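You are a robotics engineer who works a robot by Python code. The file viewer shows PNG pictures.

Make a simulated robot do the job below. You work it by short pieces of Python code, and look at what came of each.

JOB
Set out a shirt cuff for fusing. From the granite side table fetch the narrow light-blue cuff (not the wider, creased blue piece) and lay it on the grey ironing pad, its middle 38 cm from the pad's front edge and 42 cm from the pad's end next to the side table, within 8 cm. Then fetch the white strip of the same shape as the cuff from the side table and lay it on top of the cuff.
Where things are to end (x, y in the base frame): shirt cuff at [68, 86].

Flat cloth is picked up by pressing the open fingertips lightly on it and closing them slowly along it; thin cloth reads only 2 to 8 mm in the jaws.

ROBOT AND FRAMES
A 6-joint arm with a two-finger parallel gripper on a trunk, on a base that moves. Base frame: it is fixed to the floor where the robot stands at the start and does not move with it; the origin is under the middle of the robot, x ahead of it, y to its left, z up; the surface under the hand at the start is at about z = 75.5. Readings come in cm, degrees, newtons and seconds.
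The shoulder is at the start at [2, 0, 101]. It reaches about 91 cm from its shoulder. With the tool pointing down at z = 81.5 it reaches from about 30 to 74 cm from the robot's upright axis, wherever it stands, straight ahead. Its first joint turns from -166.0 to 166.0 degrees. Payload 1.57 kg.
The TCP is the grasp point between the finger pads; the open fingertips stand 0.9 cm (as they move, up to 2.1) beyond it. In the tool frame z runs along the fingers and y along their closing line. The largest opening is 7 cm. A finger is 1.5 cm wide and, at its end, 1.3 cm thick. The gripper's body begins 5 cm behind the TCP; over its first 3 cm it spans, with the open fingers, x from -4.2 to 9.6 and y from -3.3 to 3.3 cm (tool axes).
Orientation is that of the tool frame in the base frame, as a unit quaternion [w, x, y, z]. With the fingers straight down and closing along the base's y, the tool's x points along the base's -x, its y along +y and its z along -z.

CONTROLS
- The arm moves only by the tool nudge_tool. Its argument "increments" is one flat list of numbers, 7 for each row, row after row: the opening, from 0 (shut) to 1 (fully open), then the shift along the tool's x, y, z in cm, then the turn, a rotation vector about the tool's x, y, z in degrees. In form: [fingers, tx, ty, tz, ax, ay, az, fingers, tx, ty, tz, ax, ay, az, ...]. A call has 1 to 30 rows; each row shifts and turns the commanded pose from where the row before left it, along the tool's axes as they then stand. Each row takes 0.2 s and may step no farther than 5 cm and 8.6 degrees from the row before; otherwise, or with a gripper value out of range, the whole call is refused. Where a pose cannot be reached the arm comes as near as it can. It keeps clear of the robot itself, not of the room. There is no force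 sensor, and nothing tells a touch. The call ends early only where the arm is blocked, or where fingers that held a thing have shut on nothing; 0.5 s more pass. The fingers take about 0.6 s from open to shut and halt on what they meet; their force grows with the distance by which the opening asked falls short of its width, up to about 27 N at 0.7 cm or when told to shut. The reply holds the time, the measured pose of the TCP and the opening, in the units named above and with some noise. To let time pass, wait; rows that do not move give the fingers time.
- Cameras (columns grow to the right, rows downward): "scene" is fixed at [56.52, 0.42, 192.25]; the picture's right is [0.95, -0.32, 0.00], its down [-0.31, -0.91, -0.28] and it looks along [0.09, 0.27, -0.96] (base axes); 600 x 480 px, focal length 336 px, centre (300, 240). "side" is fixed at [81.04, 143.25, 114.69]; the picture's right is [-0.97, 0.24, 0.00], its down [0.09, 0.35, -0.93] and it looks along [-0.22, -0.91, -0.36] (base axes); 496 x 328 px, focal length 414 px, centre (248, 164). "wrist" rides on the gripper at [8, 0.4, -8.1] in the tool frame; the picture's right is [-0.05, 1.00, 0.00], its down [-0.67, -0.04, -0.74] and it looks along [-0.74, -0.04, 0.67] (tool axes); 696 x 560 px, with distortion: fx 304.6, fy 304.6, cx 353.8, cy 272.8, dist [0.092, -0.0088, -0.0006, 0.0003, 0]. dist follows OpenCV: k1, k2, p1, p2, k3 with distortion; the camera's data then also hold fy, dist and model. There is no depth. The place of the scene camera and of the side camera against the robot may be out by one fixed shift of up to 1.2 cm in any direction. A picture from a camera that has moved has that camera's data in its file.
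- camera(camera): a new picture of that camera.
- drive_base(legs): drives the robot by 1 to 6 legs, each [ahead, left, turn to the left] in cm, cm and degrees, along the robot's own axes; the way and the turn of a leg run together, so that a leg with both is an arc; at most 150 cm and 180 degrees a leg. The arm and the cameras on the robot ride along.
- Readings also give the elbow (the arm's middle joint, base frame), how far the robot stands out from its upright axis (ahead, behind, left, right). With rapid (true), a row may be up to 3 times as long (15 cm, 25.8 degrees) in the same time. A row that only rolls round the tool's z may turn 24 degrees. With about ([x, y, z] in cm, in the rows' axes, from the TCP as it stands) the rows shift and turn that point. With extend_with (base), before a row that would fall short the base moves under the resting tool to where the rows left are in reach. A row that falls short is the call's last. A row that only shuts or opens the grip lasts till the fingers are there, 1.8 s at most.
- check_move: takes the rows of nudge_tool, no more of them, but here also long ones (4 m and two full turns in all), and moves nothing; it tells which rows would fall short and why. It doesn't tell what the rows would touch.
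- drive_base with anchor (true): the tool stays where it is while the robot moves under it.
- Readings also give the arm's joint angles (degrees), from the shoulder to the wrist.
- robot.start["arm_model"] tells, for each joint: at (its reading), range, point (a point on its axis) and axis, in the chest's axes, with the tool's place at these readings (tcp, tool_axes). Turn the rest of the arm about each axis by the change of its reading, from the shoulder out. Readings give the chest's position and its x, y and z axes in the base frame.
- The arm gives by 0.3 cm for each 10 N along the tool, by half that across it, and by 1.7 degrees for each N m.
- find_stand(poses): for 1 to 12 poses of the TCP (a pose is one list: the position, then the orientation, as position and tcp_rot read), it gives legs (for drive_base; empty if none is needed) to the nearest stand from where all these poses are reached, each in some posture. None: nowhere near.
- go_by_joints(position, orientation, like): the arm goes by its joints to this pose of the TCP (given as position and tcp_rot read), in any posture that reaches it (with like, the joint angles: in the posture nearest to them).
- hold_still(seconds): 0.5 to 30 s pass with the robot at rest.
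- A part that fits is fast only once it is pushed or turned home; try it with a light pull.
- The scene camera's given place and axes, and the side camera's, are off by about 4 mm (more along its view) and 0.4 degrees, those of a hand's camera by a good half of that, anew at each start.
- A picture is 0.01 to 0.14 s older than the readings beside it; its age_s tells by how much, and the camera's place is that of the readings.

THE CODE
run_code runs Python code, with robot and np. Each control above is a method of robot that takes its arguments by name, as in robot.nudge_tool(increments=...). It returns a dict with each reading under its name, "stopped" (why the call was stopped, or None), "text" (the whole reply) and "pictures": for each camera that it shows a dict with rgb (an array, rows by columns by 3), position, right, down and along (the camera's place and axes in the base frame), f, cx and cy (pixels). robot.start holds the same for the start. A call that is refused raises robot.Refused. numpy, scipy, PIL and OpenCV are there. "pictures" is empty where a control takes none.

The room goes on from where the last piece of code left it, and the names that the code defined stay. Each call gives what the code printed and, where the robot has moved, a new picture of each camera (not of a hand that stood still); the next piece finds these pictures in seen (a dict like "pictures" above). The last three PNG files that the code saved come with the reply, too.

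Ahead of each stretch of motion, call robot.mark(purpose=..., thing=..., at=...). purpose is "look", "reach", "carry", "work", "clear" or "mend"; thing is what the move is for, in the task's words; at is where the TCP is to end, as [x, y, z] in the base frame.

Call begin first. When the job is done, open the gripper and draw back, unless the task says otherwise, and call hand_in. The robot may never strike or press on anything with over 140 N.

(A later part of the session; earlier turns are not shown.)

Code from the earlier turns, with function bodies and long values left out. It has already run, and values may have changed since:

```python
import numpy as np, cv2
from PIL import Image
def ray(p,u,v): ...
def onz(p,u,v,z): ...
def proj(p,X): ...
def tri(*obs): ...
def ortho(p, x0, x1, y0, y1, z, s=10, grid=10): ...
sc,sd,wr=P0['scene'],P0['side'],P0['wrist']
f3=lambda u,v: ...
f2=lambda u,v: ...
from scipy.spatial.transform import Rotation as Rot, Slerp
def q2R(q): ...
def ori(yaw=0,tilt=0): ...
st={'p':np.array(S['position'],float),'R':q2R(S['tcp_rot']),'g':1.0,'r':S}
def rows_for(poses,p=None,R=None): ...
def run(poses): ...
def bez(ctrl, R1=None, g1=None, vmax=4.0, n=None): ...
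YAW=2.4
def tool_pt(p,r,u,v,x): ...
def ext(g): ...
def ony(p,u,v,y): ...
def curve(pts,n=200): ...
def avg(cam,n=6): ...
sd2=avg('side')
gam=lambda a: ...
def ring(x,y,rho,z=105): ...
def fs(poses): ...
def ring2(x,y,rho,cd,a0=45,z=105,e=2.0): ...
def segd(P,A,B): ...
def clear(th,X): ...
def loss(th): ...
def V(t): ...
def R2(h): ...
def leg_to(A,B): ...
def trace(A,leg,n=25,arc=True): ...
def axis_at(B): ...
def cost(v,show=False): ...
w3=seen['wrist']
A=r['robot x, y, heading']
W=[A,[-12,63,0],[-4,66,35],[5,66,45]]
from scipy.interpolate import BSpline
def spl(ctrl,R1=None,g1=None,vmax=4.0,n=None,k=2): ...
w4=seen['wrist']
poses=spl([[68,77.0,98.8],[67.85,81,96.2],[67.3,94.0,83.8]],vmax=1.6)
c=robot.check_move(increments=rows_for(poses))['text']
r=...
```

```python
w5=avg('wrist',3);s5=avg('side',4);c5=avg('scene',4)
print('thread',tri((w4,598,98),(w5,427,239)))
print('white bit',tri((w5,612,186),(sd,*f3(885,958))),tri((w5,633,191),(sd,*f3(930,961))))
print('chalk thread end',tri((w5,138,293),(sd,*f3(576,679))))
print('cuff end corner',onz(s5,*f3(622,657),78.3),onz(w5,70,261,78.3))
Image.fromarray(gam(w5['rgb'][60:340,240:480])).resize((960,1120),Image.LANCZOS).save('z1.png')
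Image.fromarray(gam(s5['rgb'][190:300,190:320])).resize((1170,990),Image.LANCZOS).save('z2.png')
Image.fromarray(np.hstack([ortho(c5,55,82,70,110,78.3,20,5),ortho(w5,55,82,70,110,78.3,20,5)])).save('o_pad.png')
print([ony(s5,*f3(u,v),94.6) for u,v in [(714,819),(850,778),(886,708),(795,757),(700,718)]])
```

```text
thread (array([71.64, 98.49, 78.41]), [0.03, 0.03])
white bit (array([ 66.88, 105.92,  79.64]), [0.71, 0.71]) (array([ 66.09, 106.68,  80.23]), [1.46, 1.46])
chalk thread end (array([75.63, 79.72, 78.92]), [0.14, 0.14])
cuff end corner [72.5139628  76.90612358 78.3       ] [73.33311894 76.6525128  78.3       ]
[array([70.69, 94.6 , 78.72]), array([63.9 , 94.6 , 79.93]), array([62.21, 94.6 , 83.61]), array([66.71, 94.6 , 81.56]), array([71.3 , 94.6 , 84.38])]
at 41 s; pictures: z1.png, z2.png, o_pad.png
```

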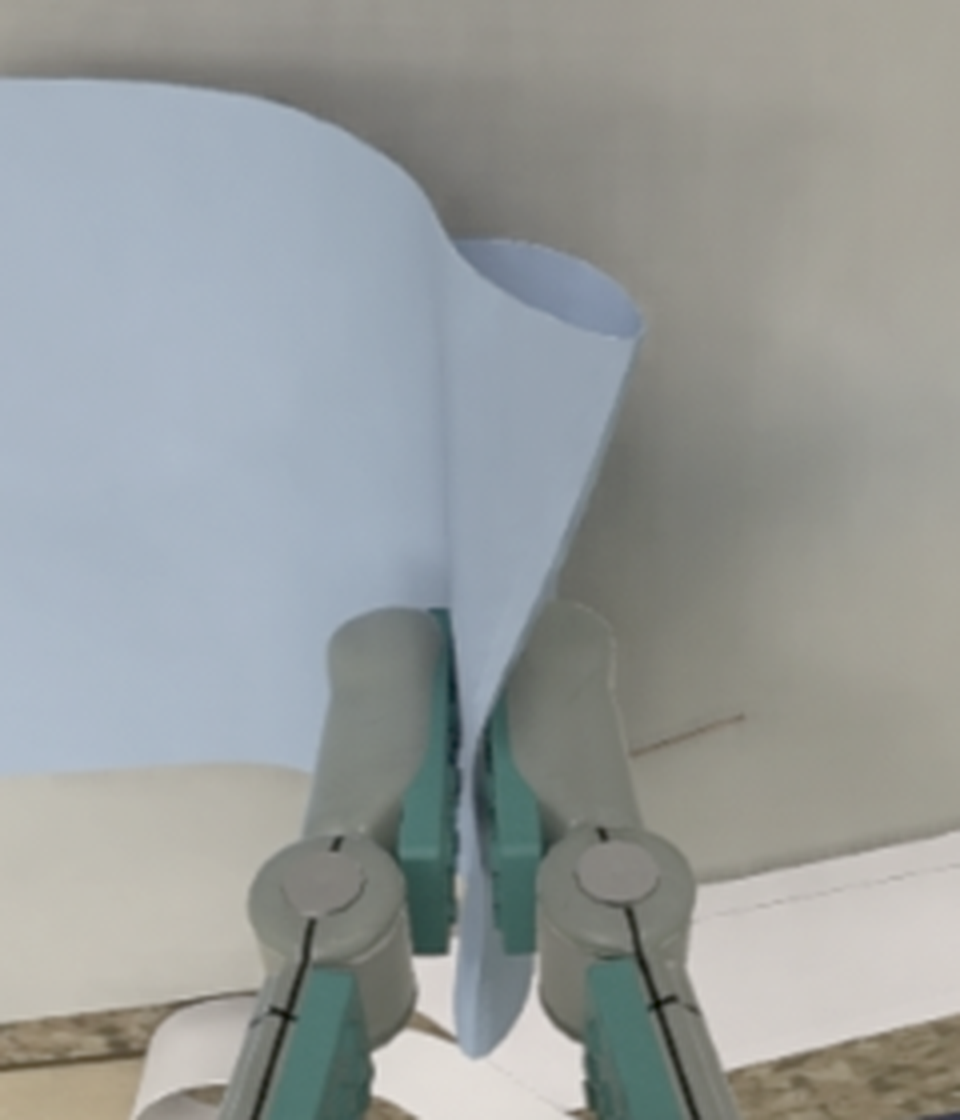

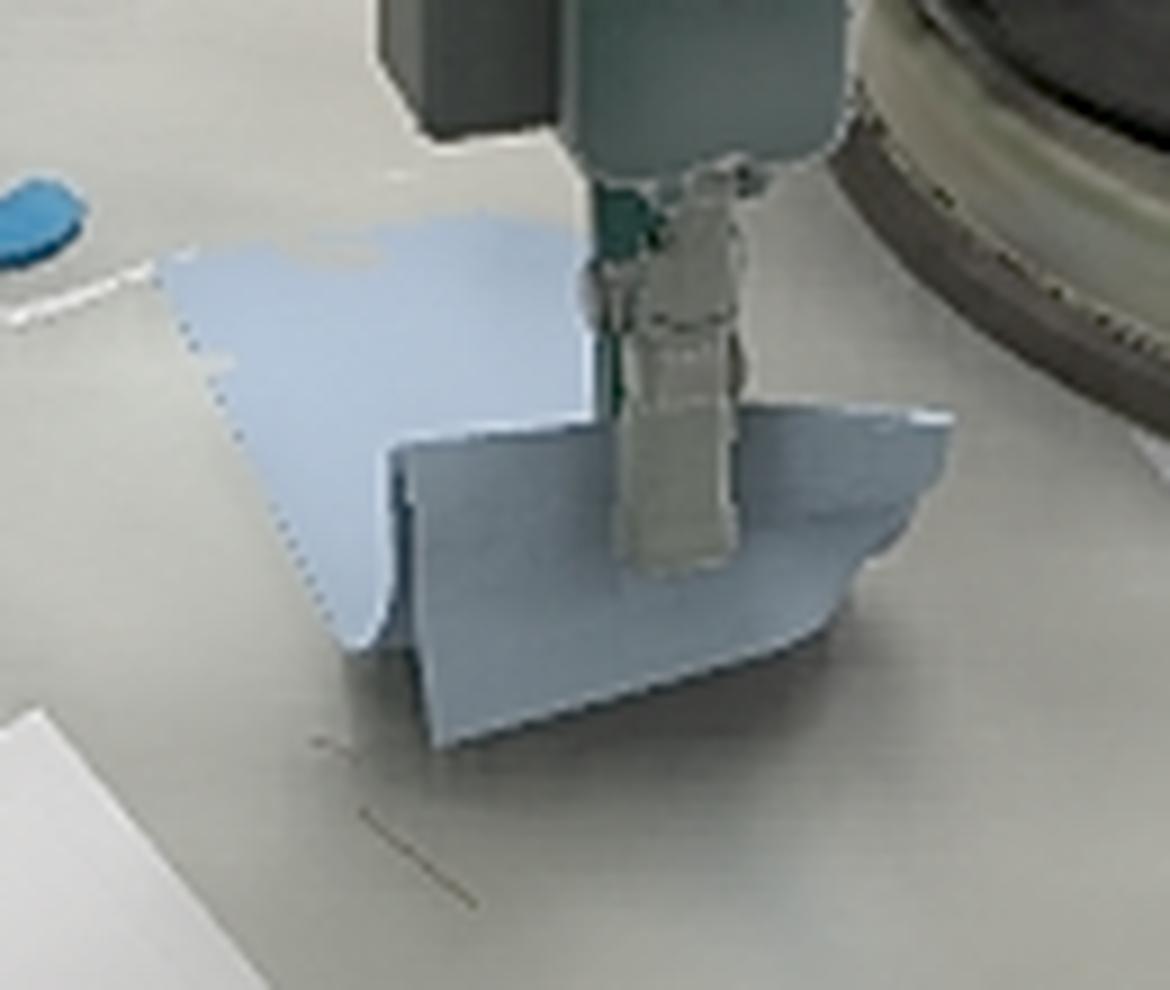

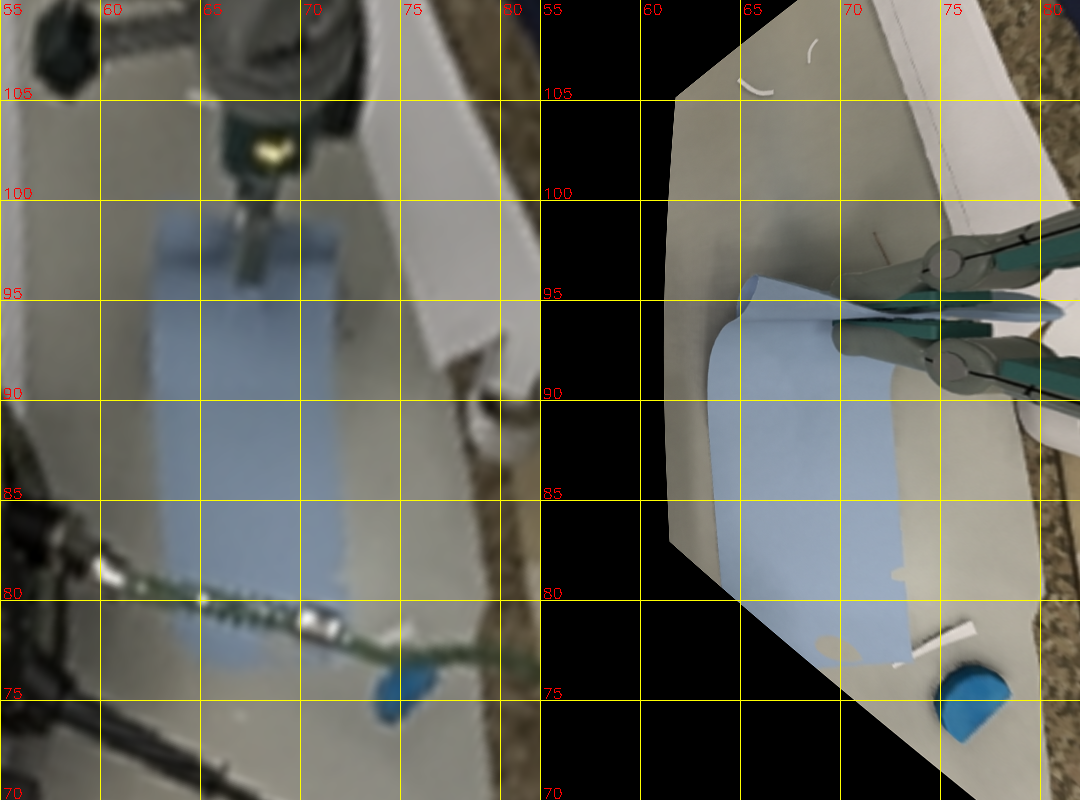

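```python
robot.mark(purpose='carry',thing='light-blue shirt cuff',at=[67.4,92.2,80.6])
r=run(bez([[67.35,93.6,82.4],[67.4,92.0,80.6]],n=7))
def zooms():
    global wz,sz,cz
    wz=avg('wrist',2);sz=avg('side',4);cz=avg('scene',4)
    Image.fromarray(gam(sz['rgb'][190:328,170:350])).resize((1260,966),Image.LANCZOS).save('z2.png')
    Image.fromarray(np.hstack([ortho(cz,55,82,70,110,78.3,18,5),ortho(sz,55,82,70,110,78.3,18,5),ortho(wz,55,82,70,110,78.5,18,5)])).save('o_pad.png')
zooms()
```

```text
stopped None | cmd [67.4 92.  80.6] meas [67.32, 92.11, 80.6] rot err [-0.23 -0.    0.11] gap 0.2 t 42.9
at 43 s; pictures: scene, wrist, side, z2.png, o_pad.png
```

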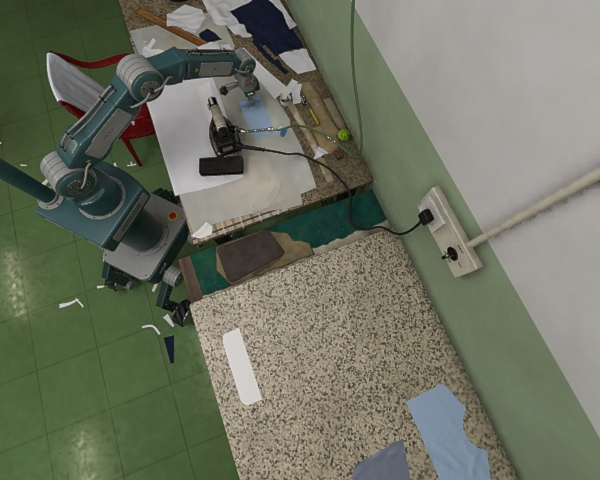

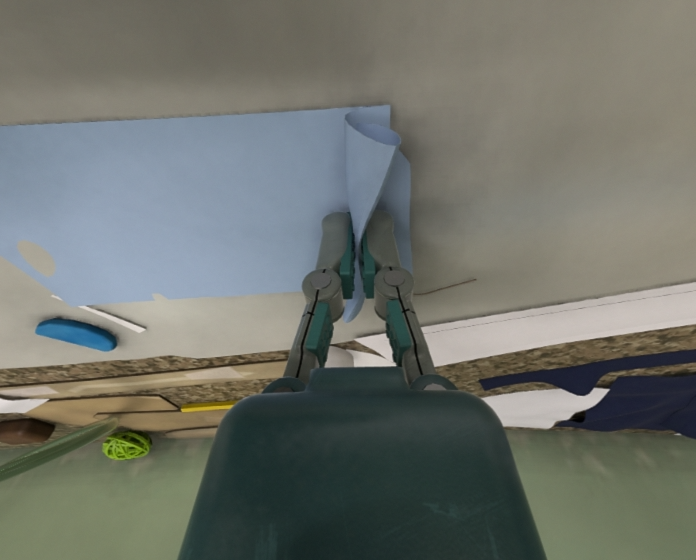

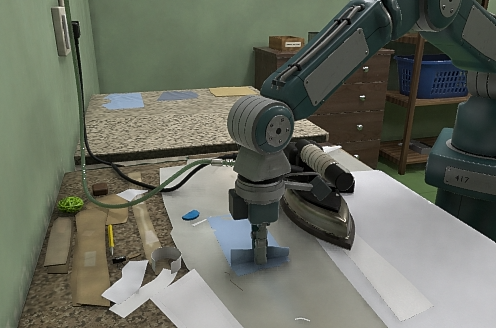

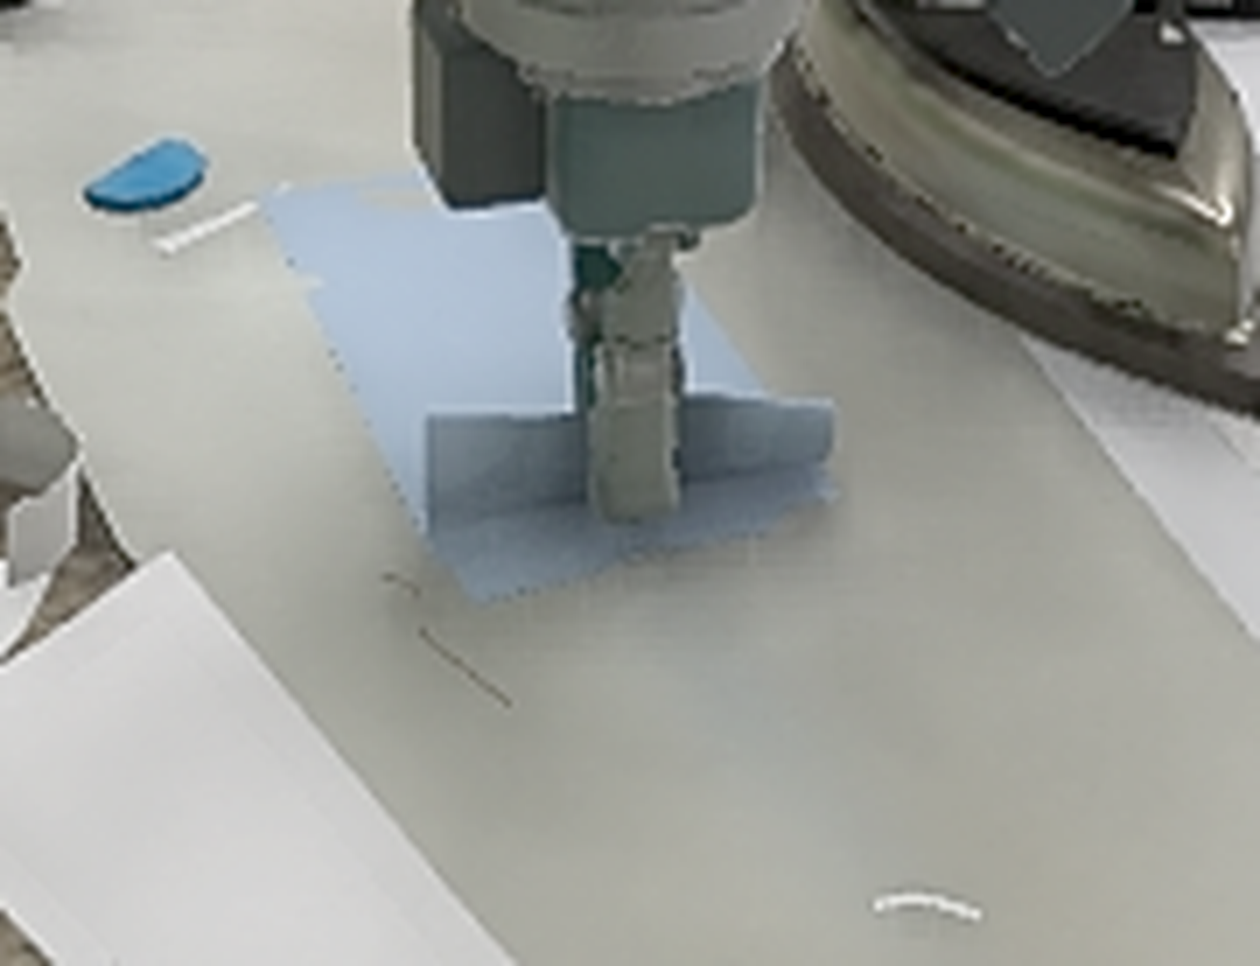

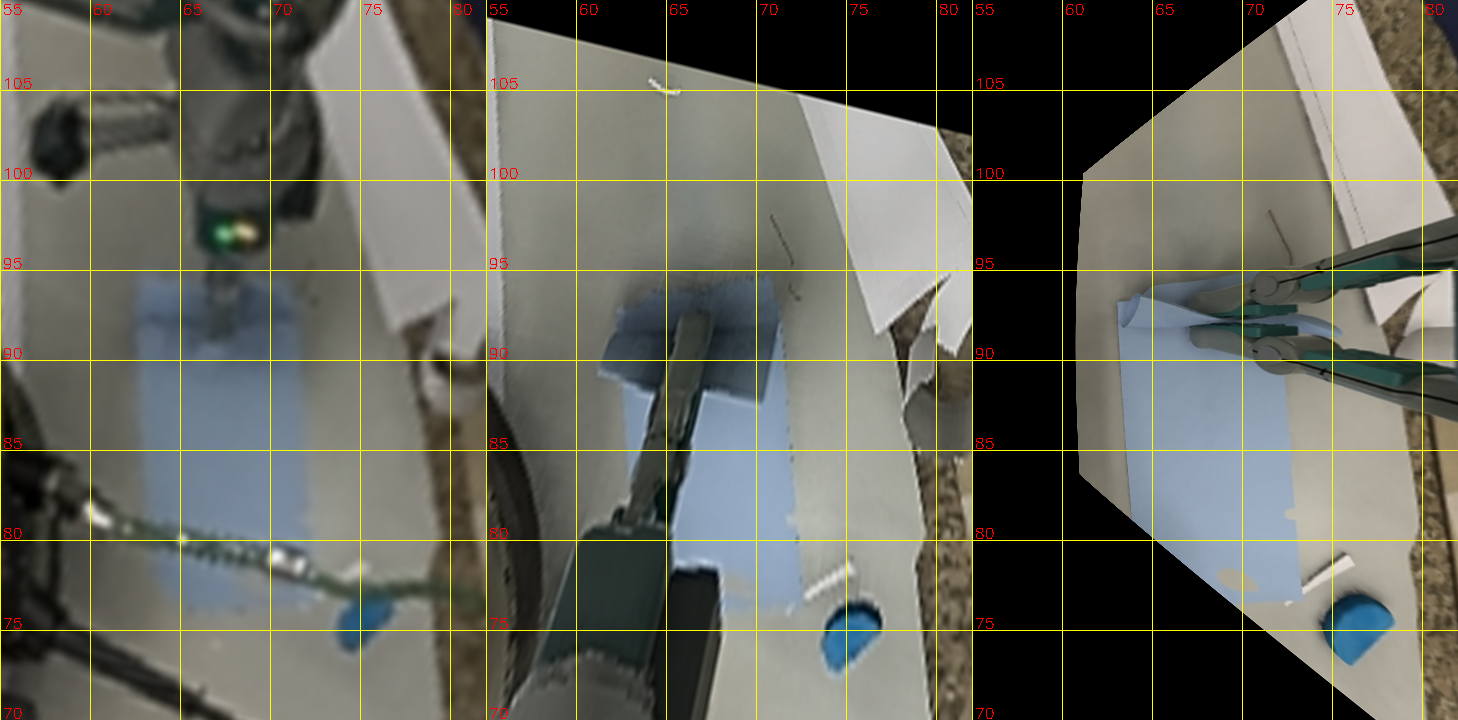

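```python
robot.mark(purpose='carry',thing='light-blue shirt cuff',at=[67.2,97.4,79.9])
U=np.array([-np.sin(np.radians(YAW)),np.cos(np.radians(YAW)),0])
p0=st['p'].copy();poses=[]
for d,z in ((0.4,80.7),(1.1,80.75),(1.9,80.7),(2.5,80.55),(2.8,80.42)):
    P=p0+U*d;P[2]=z;poses.append((P,st['R'],0))
for g in (0.7,1.3,1.8,2.3,2.8,3.3,3.8,4.3,4.8,5.3):
    P=p0+U*(2.8+(g-0.2)/2);P[2]=80.42-0.85*(ext(0)-ext(g));poses.append((P,st['R'],g/7))
r=run(poses);zooms()
```

```text
stopped None | cmd [67.18 97.35 79.86] meas [67.11, 97.42, 80.19] rot err [ 0.12 -0.11  0.34] gap 5.36 t 46.2
at 46 s; pictures: scene, wrist, side, z2.png, o_pad.png
```

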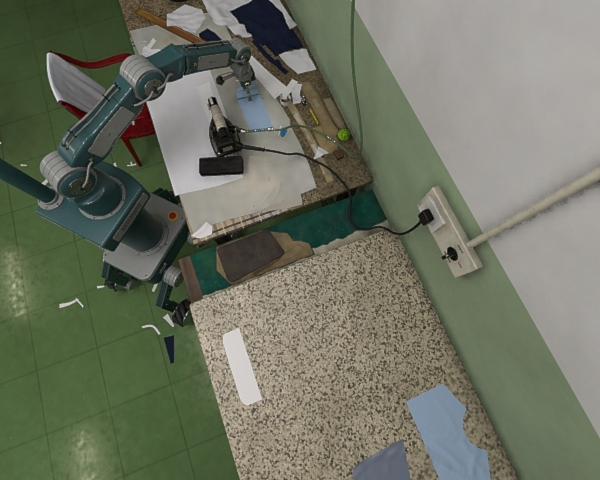

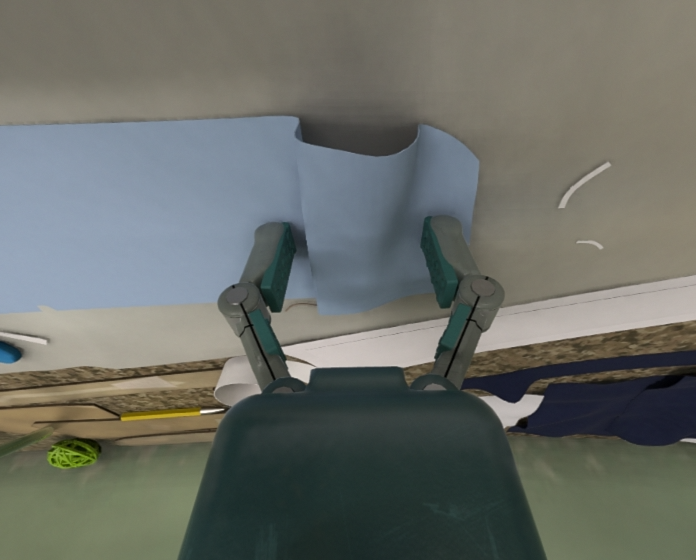

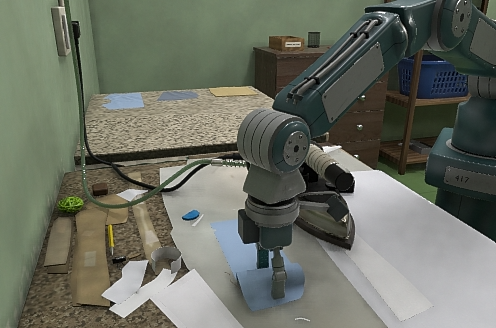

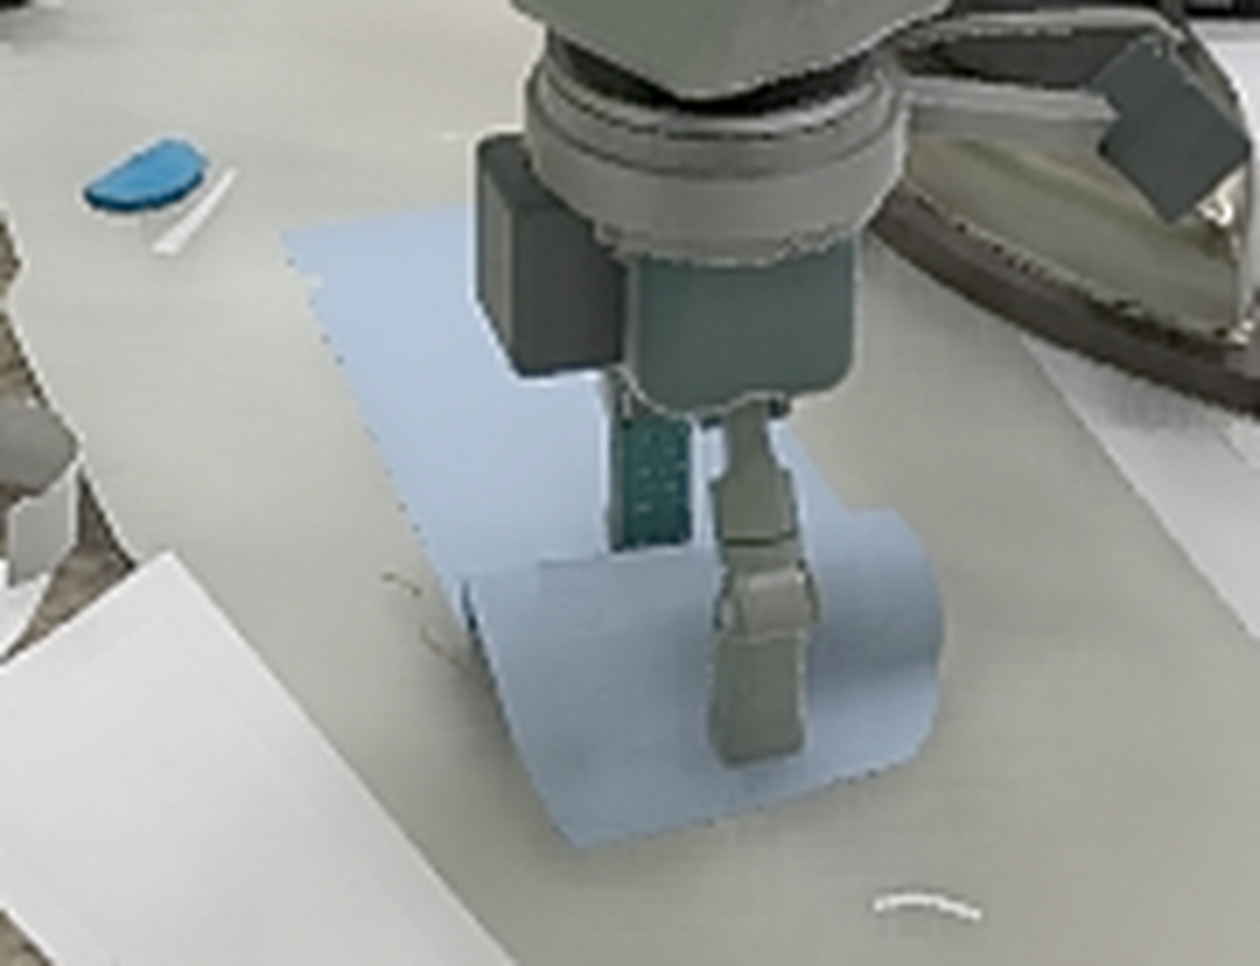

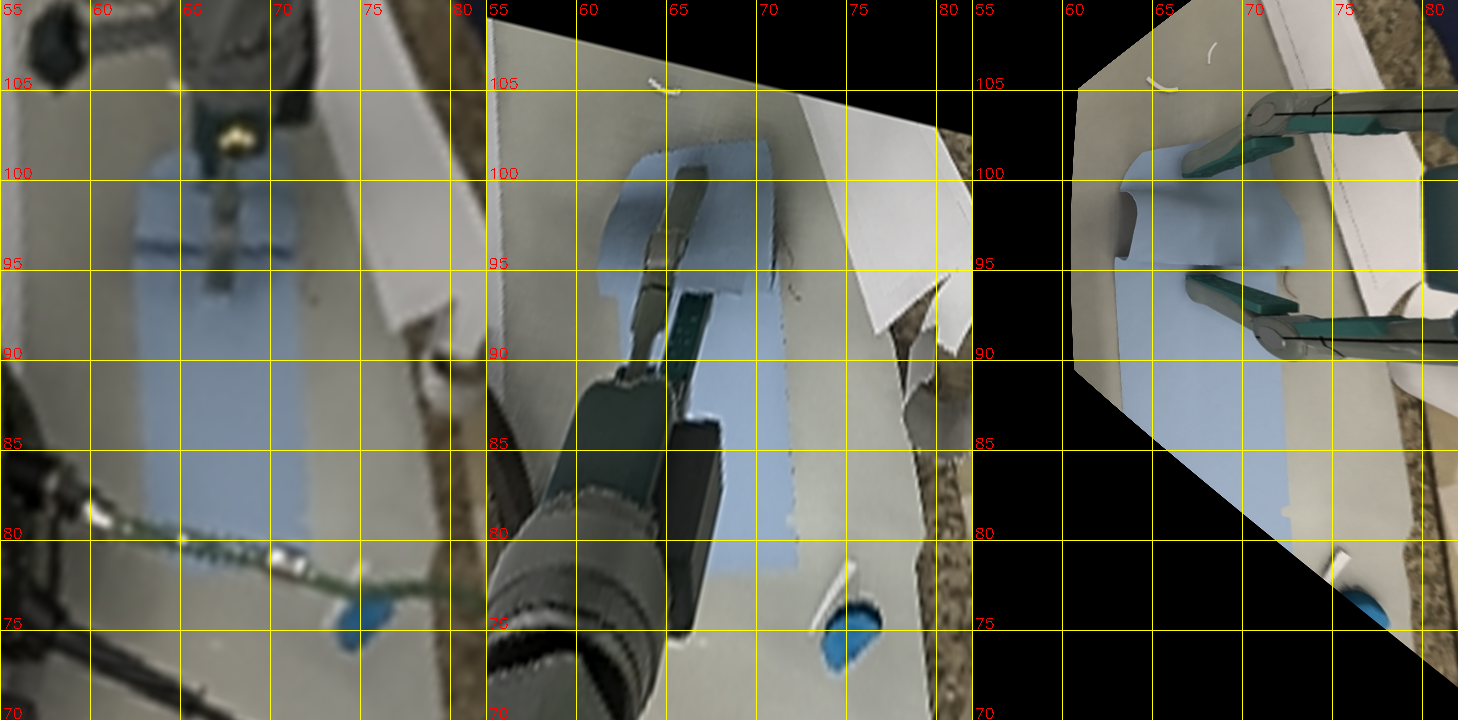

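```python
robot.mark(purpose='carry',thing='light-blue shirt cuff',at=[67.2,97.4,79.4])
p0=st['p'].copy();poses=[]
for g in (5.75,6.2,6.6,7.0,7.0):
    P=p0.copy();P[2]=79.95-(ext(5.3)-ext(g));poses.append((P,st['R'],g/7))
r=run(poses);zooms()
```

```text
stopped None | cmd [67.18 97.35 79.4 ] meas [67.14, 97.54, 79.45] rot err [-0.   -0.   -0.01] gap 6.99 t 47.5
at 48 s; pictures: scene, wrist, side, z2.png, o_pad.png
```

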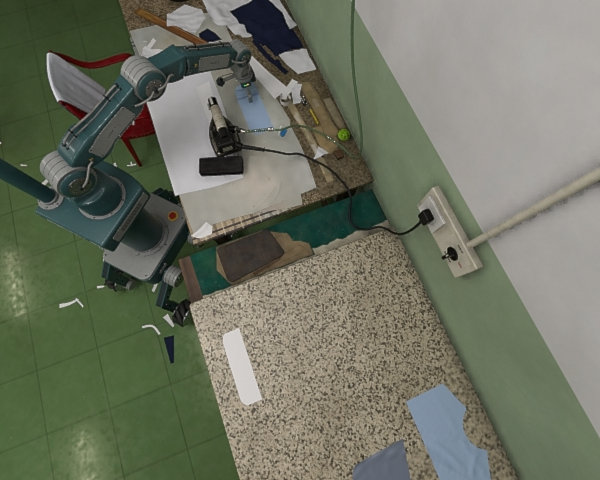

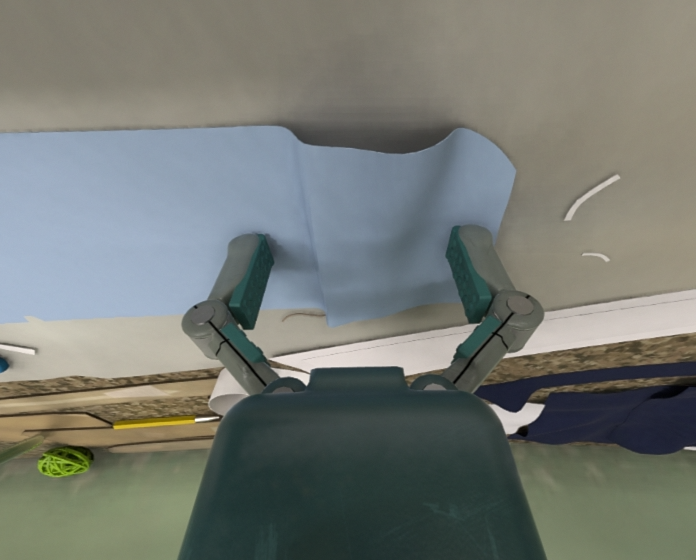

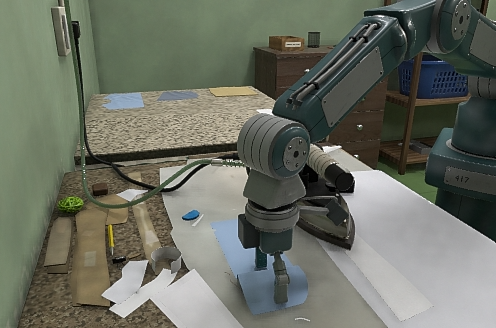

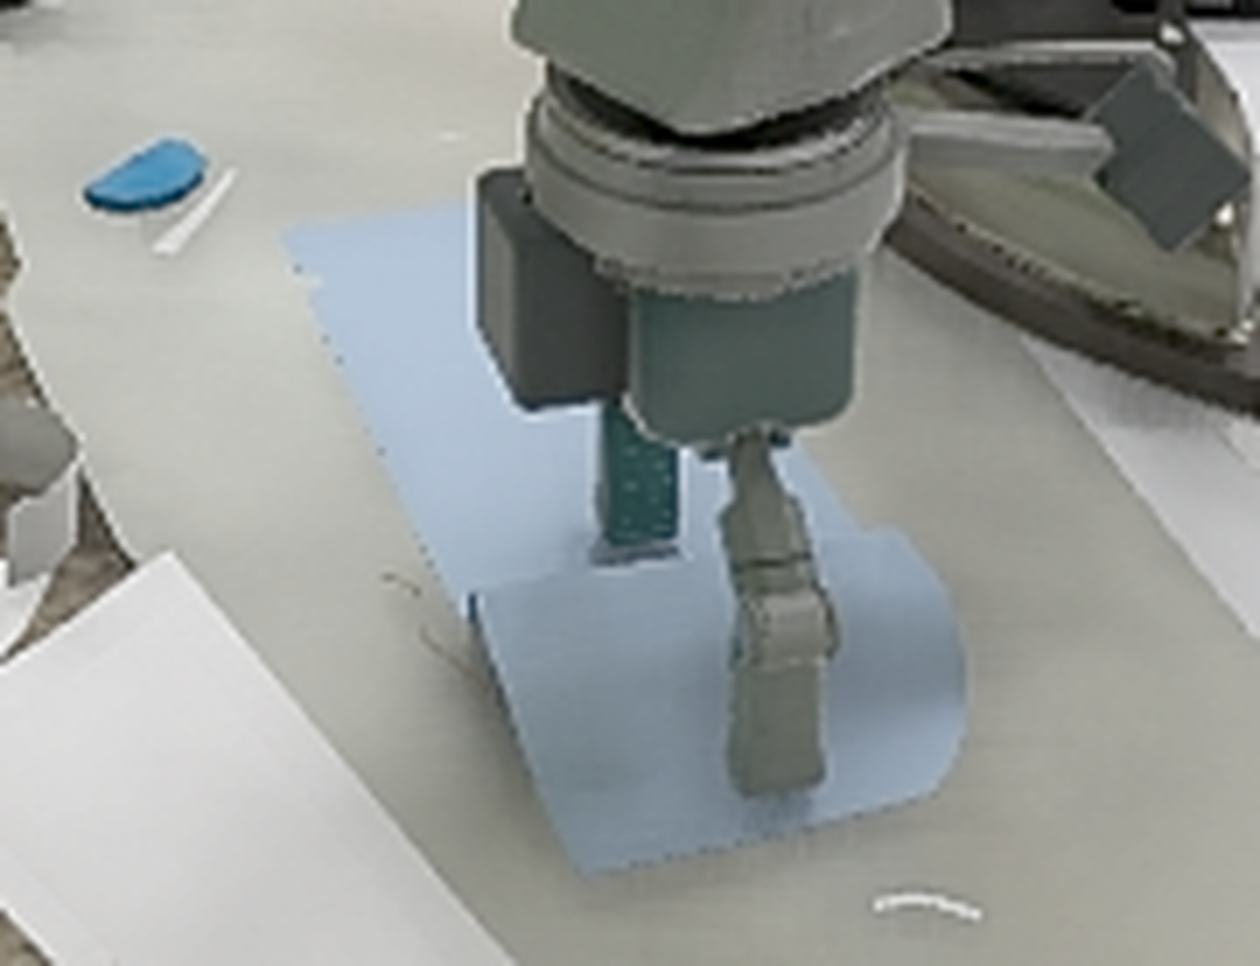

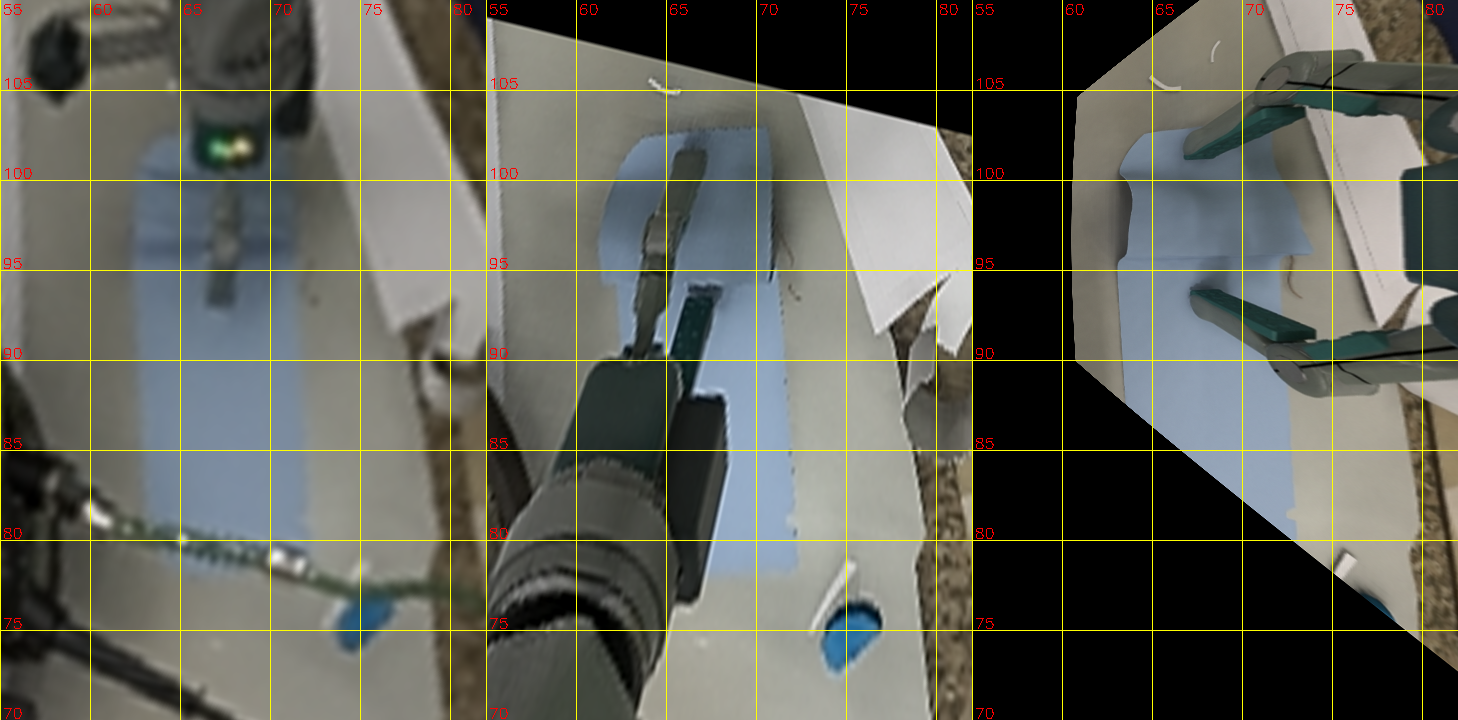

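```python
sz=avg('side',8)
def blobangle(p,box,z,s=40):
    im=ortho(p,*box,z,s,0).astype(float);g=im.min(2);bg=np.median(g);w=np.clip(g-bg-0.45*(g.max()-bg),0,None)
    n,lab=cv2.connectedComponents((w>0).astype(np.uint8));k=1+np.argmax([w[lab==i].sum() for i in range(1,n)]);w=(lab==k)*1.0
    ys,xs=np.nonzero(w);P=np.stack([box[0]+xs/s,box[3]-ys/s],1);c=P.mean(0);u=np.linalg.svd(P-c,full_matrices=False)[2][0];t=(P-c)@u
    return c.round(2),round(np.degrees(np.arctan2(u[1],u[0]))%180,1),(c+u*t.min()).round(2),(c+u*t.max()).round(2)
box=[70,79,72,81]
print('start',blobangle(sd,box,78.3));print('start avg',blobangle(sd2,box,78.3));print('now',blobangle(sz,box,78.3))
Image.fromarray(np.hstack([ortho(p,*box,78.3,50,1) for p in (sd2,s5,sz)])).save('z1.png')
```

```text
start (array([74.11, 77.89]), np.float64(32.1), array([75.64, 78.85]), array([72.11, 76.63]))
start avg (array([74.1 , 77.88]), np.float64(32.2), array([75.63, 78.84]), array([72.11, 76.63]))
now (array([74.3 , 77.16]), np.float64(58.3), array([75.31, 78.79]), array([72.95, 74.97]))
at 48 s; pictures: z1.png
```

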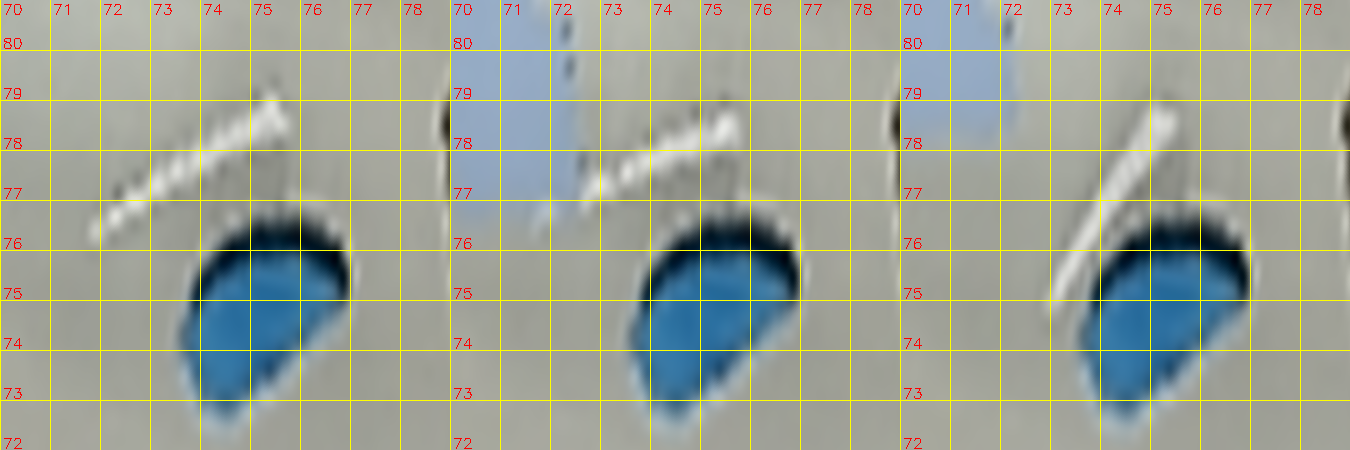

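```python
robot.mark(purpose='work',thing='light-blue shirt cuff',at=[67.1,98.7,79.5])
p0=st['p'].copy();poses=[]
for d,z,t in ((0,79.42,-1.5),(0.05,79.45,-3.5),(0.35,79.45,-4),(0.7,79.45,-4),(1.05,79.45,-4),(1.3,79.45,-4)):
    P=p0+U*d;P[2]=z;poses.append((P,ori(YAW,t),1))
r=run(poses);zooms()
```

```text
stopped None | cmd [67.12 98.64 79.45] meas [67.02, 98.64, 79.51] rot err [-0.21 -0.15 -0.12] gap 7.04 t 49.0
at 49 s; pictures: scene, wrist, side, z2.png, o_pad.png
```

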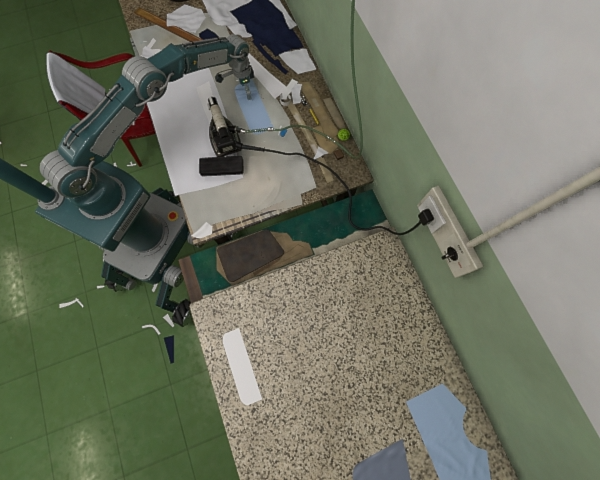

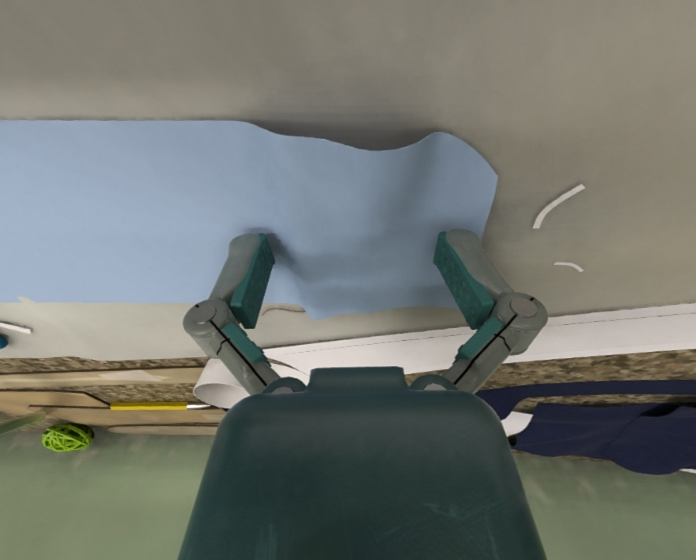

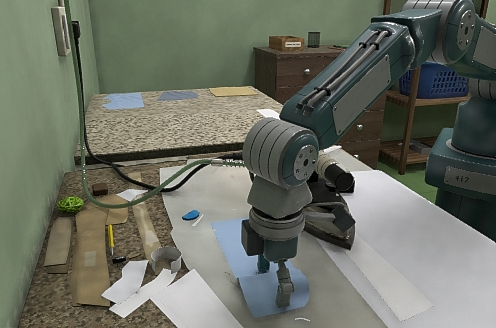

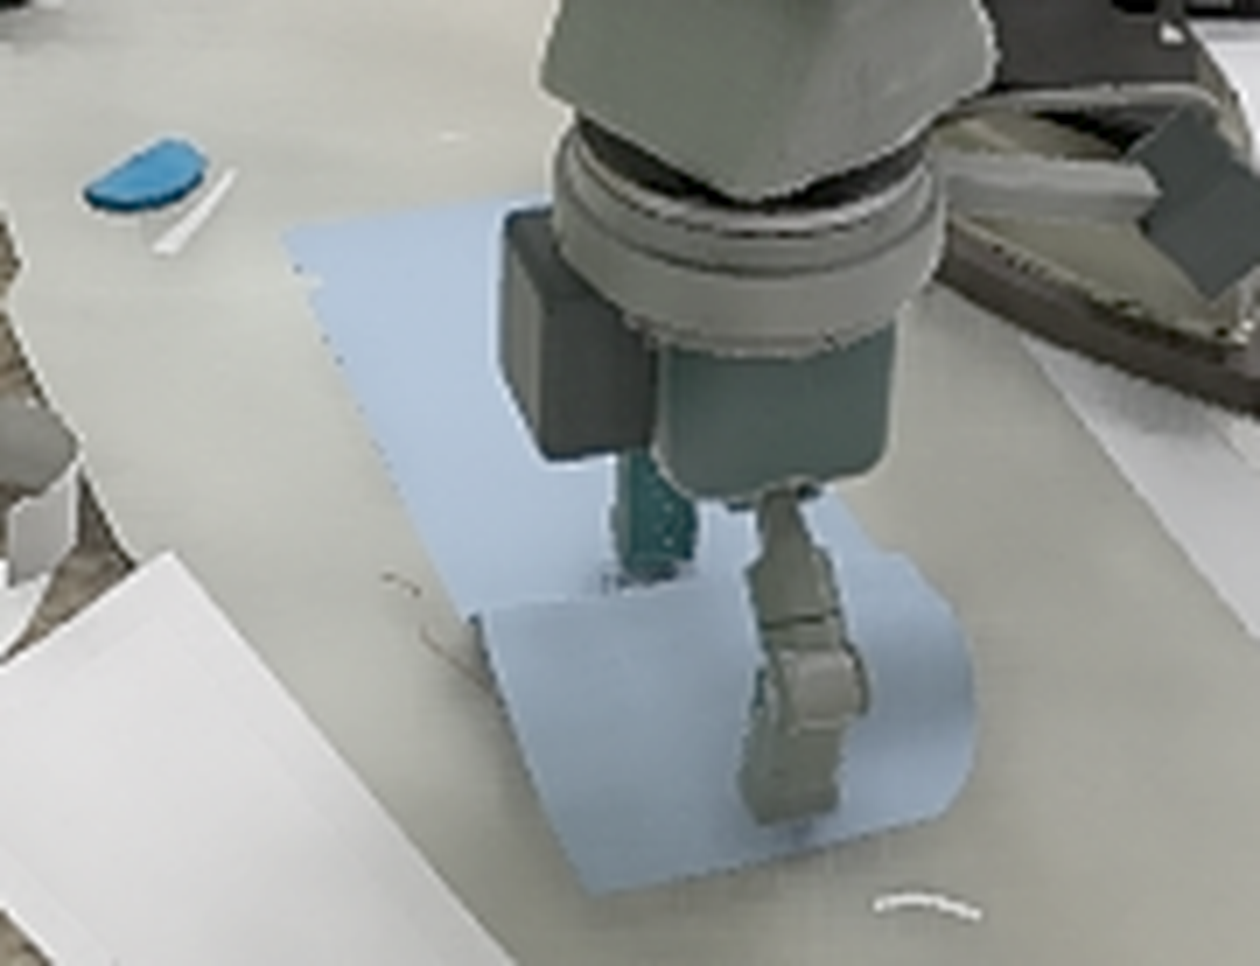

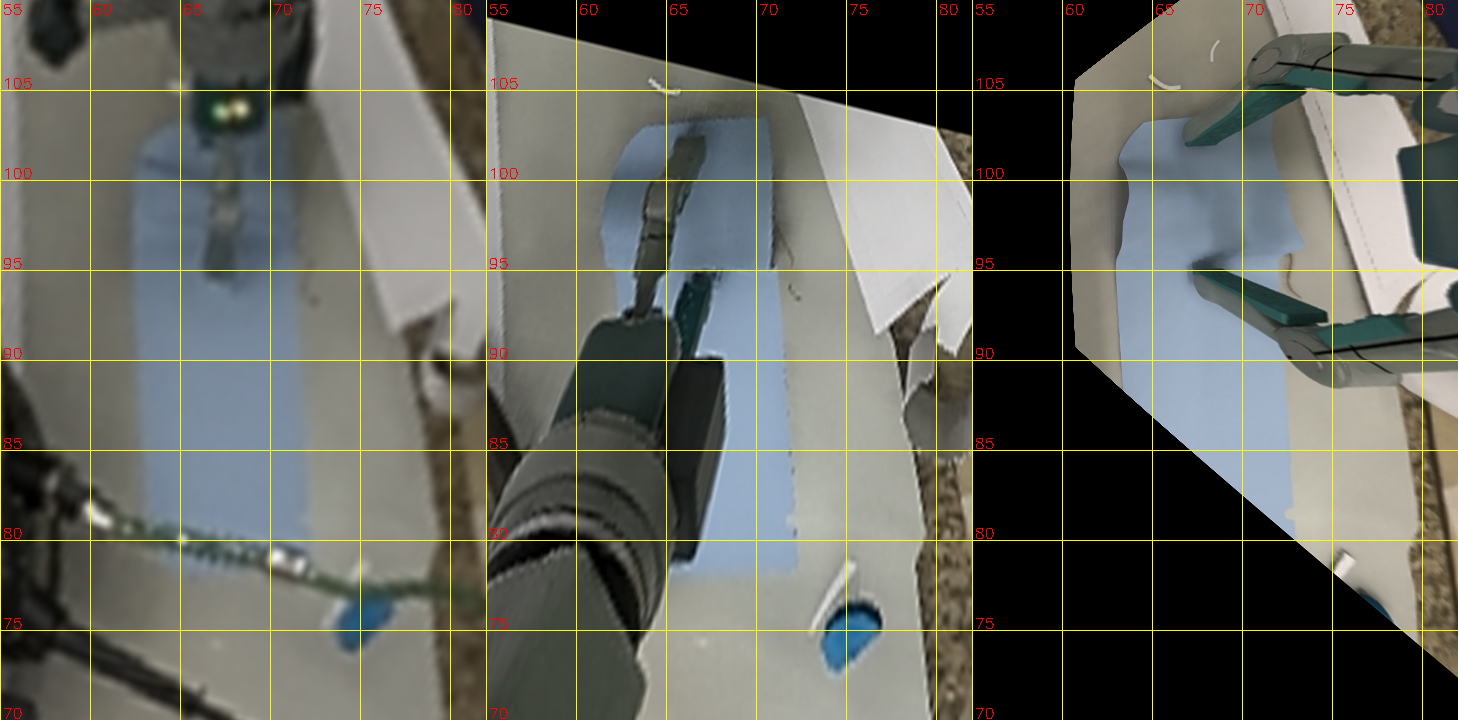

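```python
robot.mark(purpose='work',thing='light-blue shirt cuff',at=[67.1,99.6,79.5])
p0=st['p'].copy();poses=[]
for d,z,t in ((0.2,79.44,-4.4),(0.45,79.44,-4.8),(0.7,79.45,-5),(0.9,79.45,-5)):
    P=p0+U*d;P[2]=z;poses.append((P,ori(YAW,t),1))
r=run(poses);zooms()
```

```text
stopped None | cmd [67.08 99.54 79.45] meas [67.1, 99.68, 79.59] rot err [-0.41 -0.14 -0.12] gap 6.99 t 50.2
at 50 s; pictures: scene, wrist, side, z2.png, o_pad.png
```

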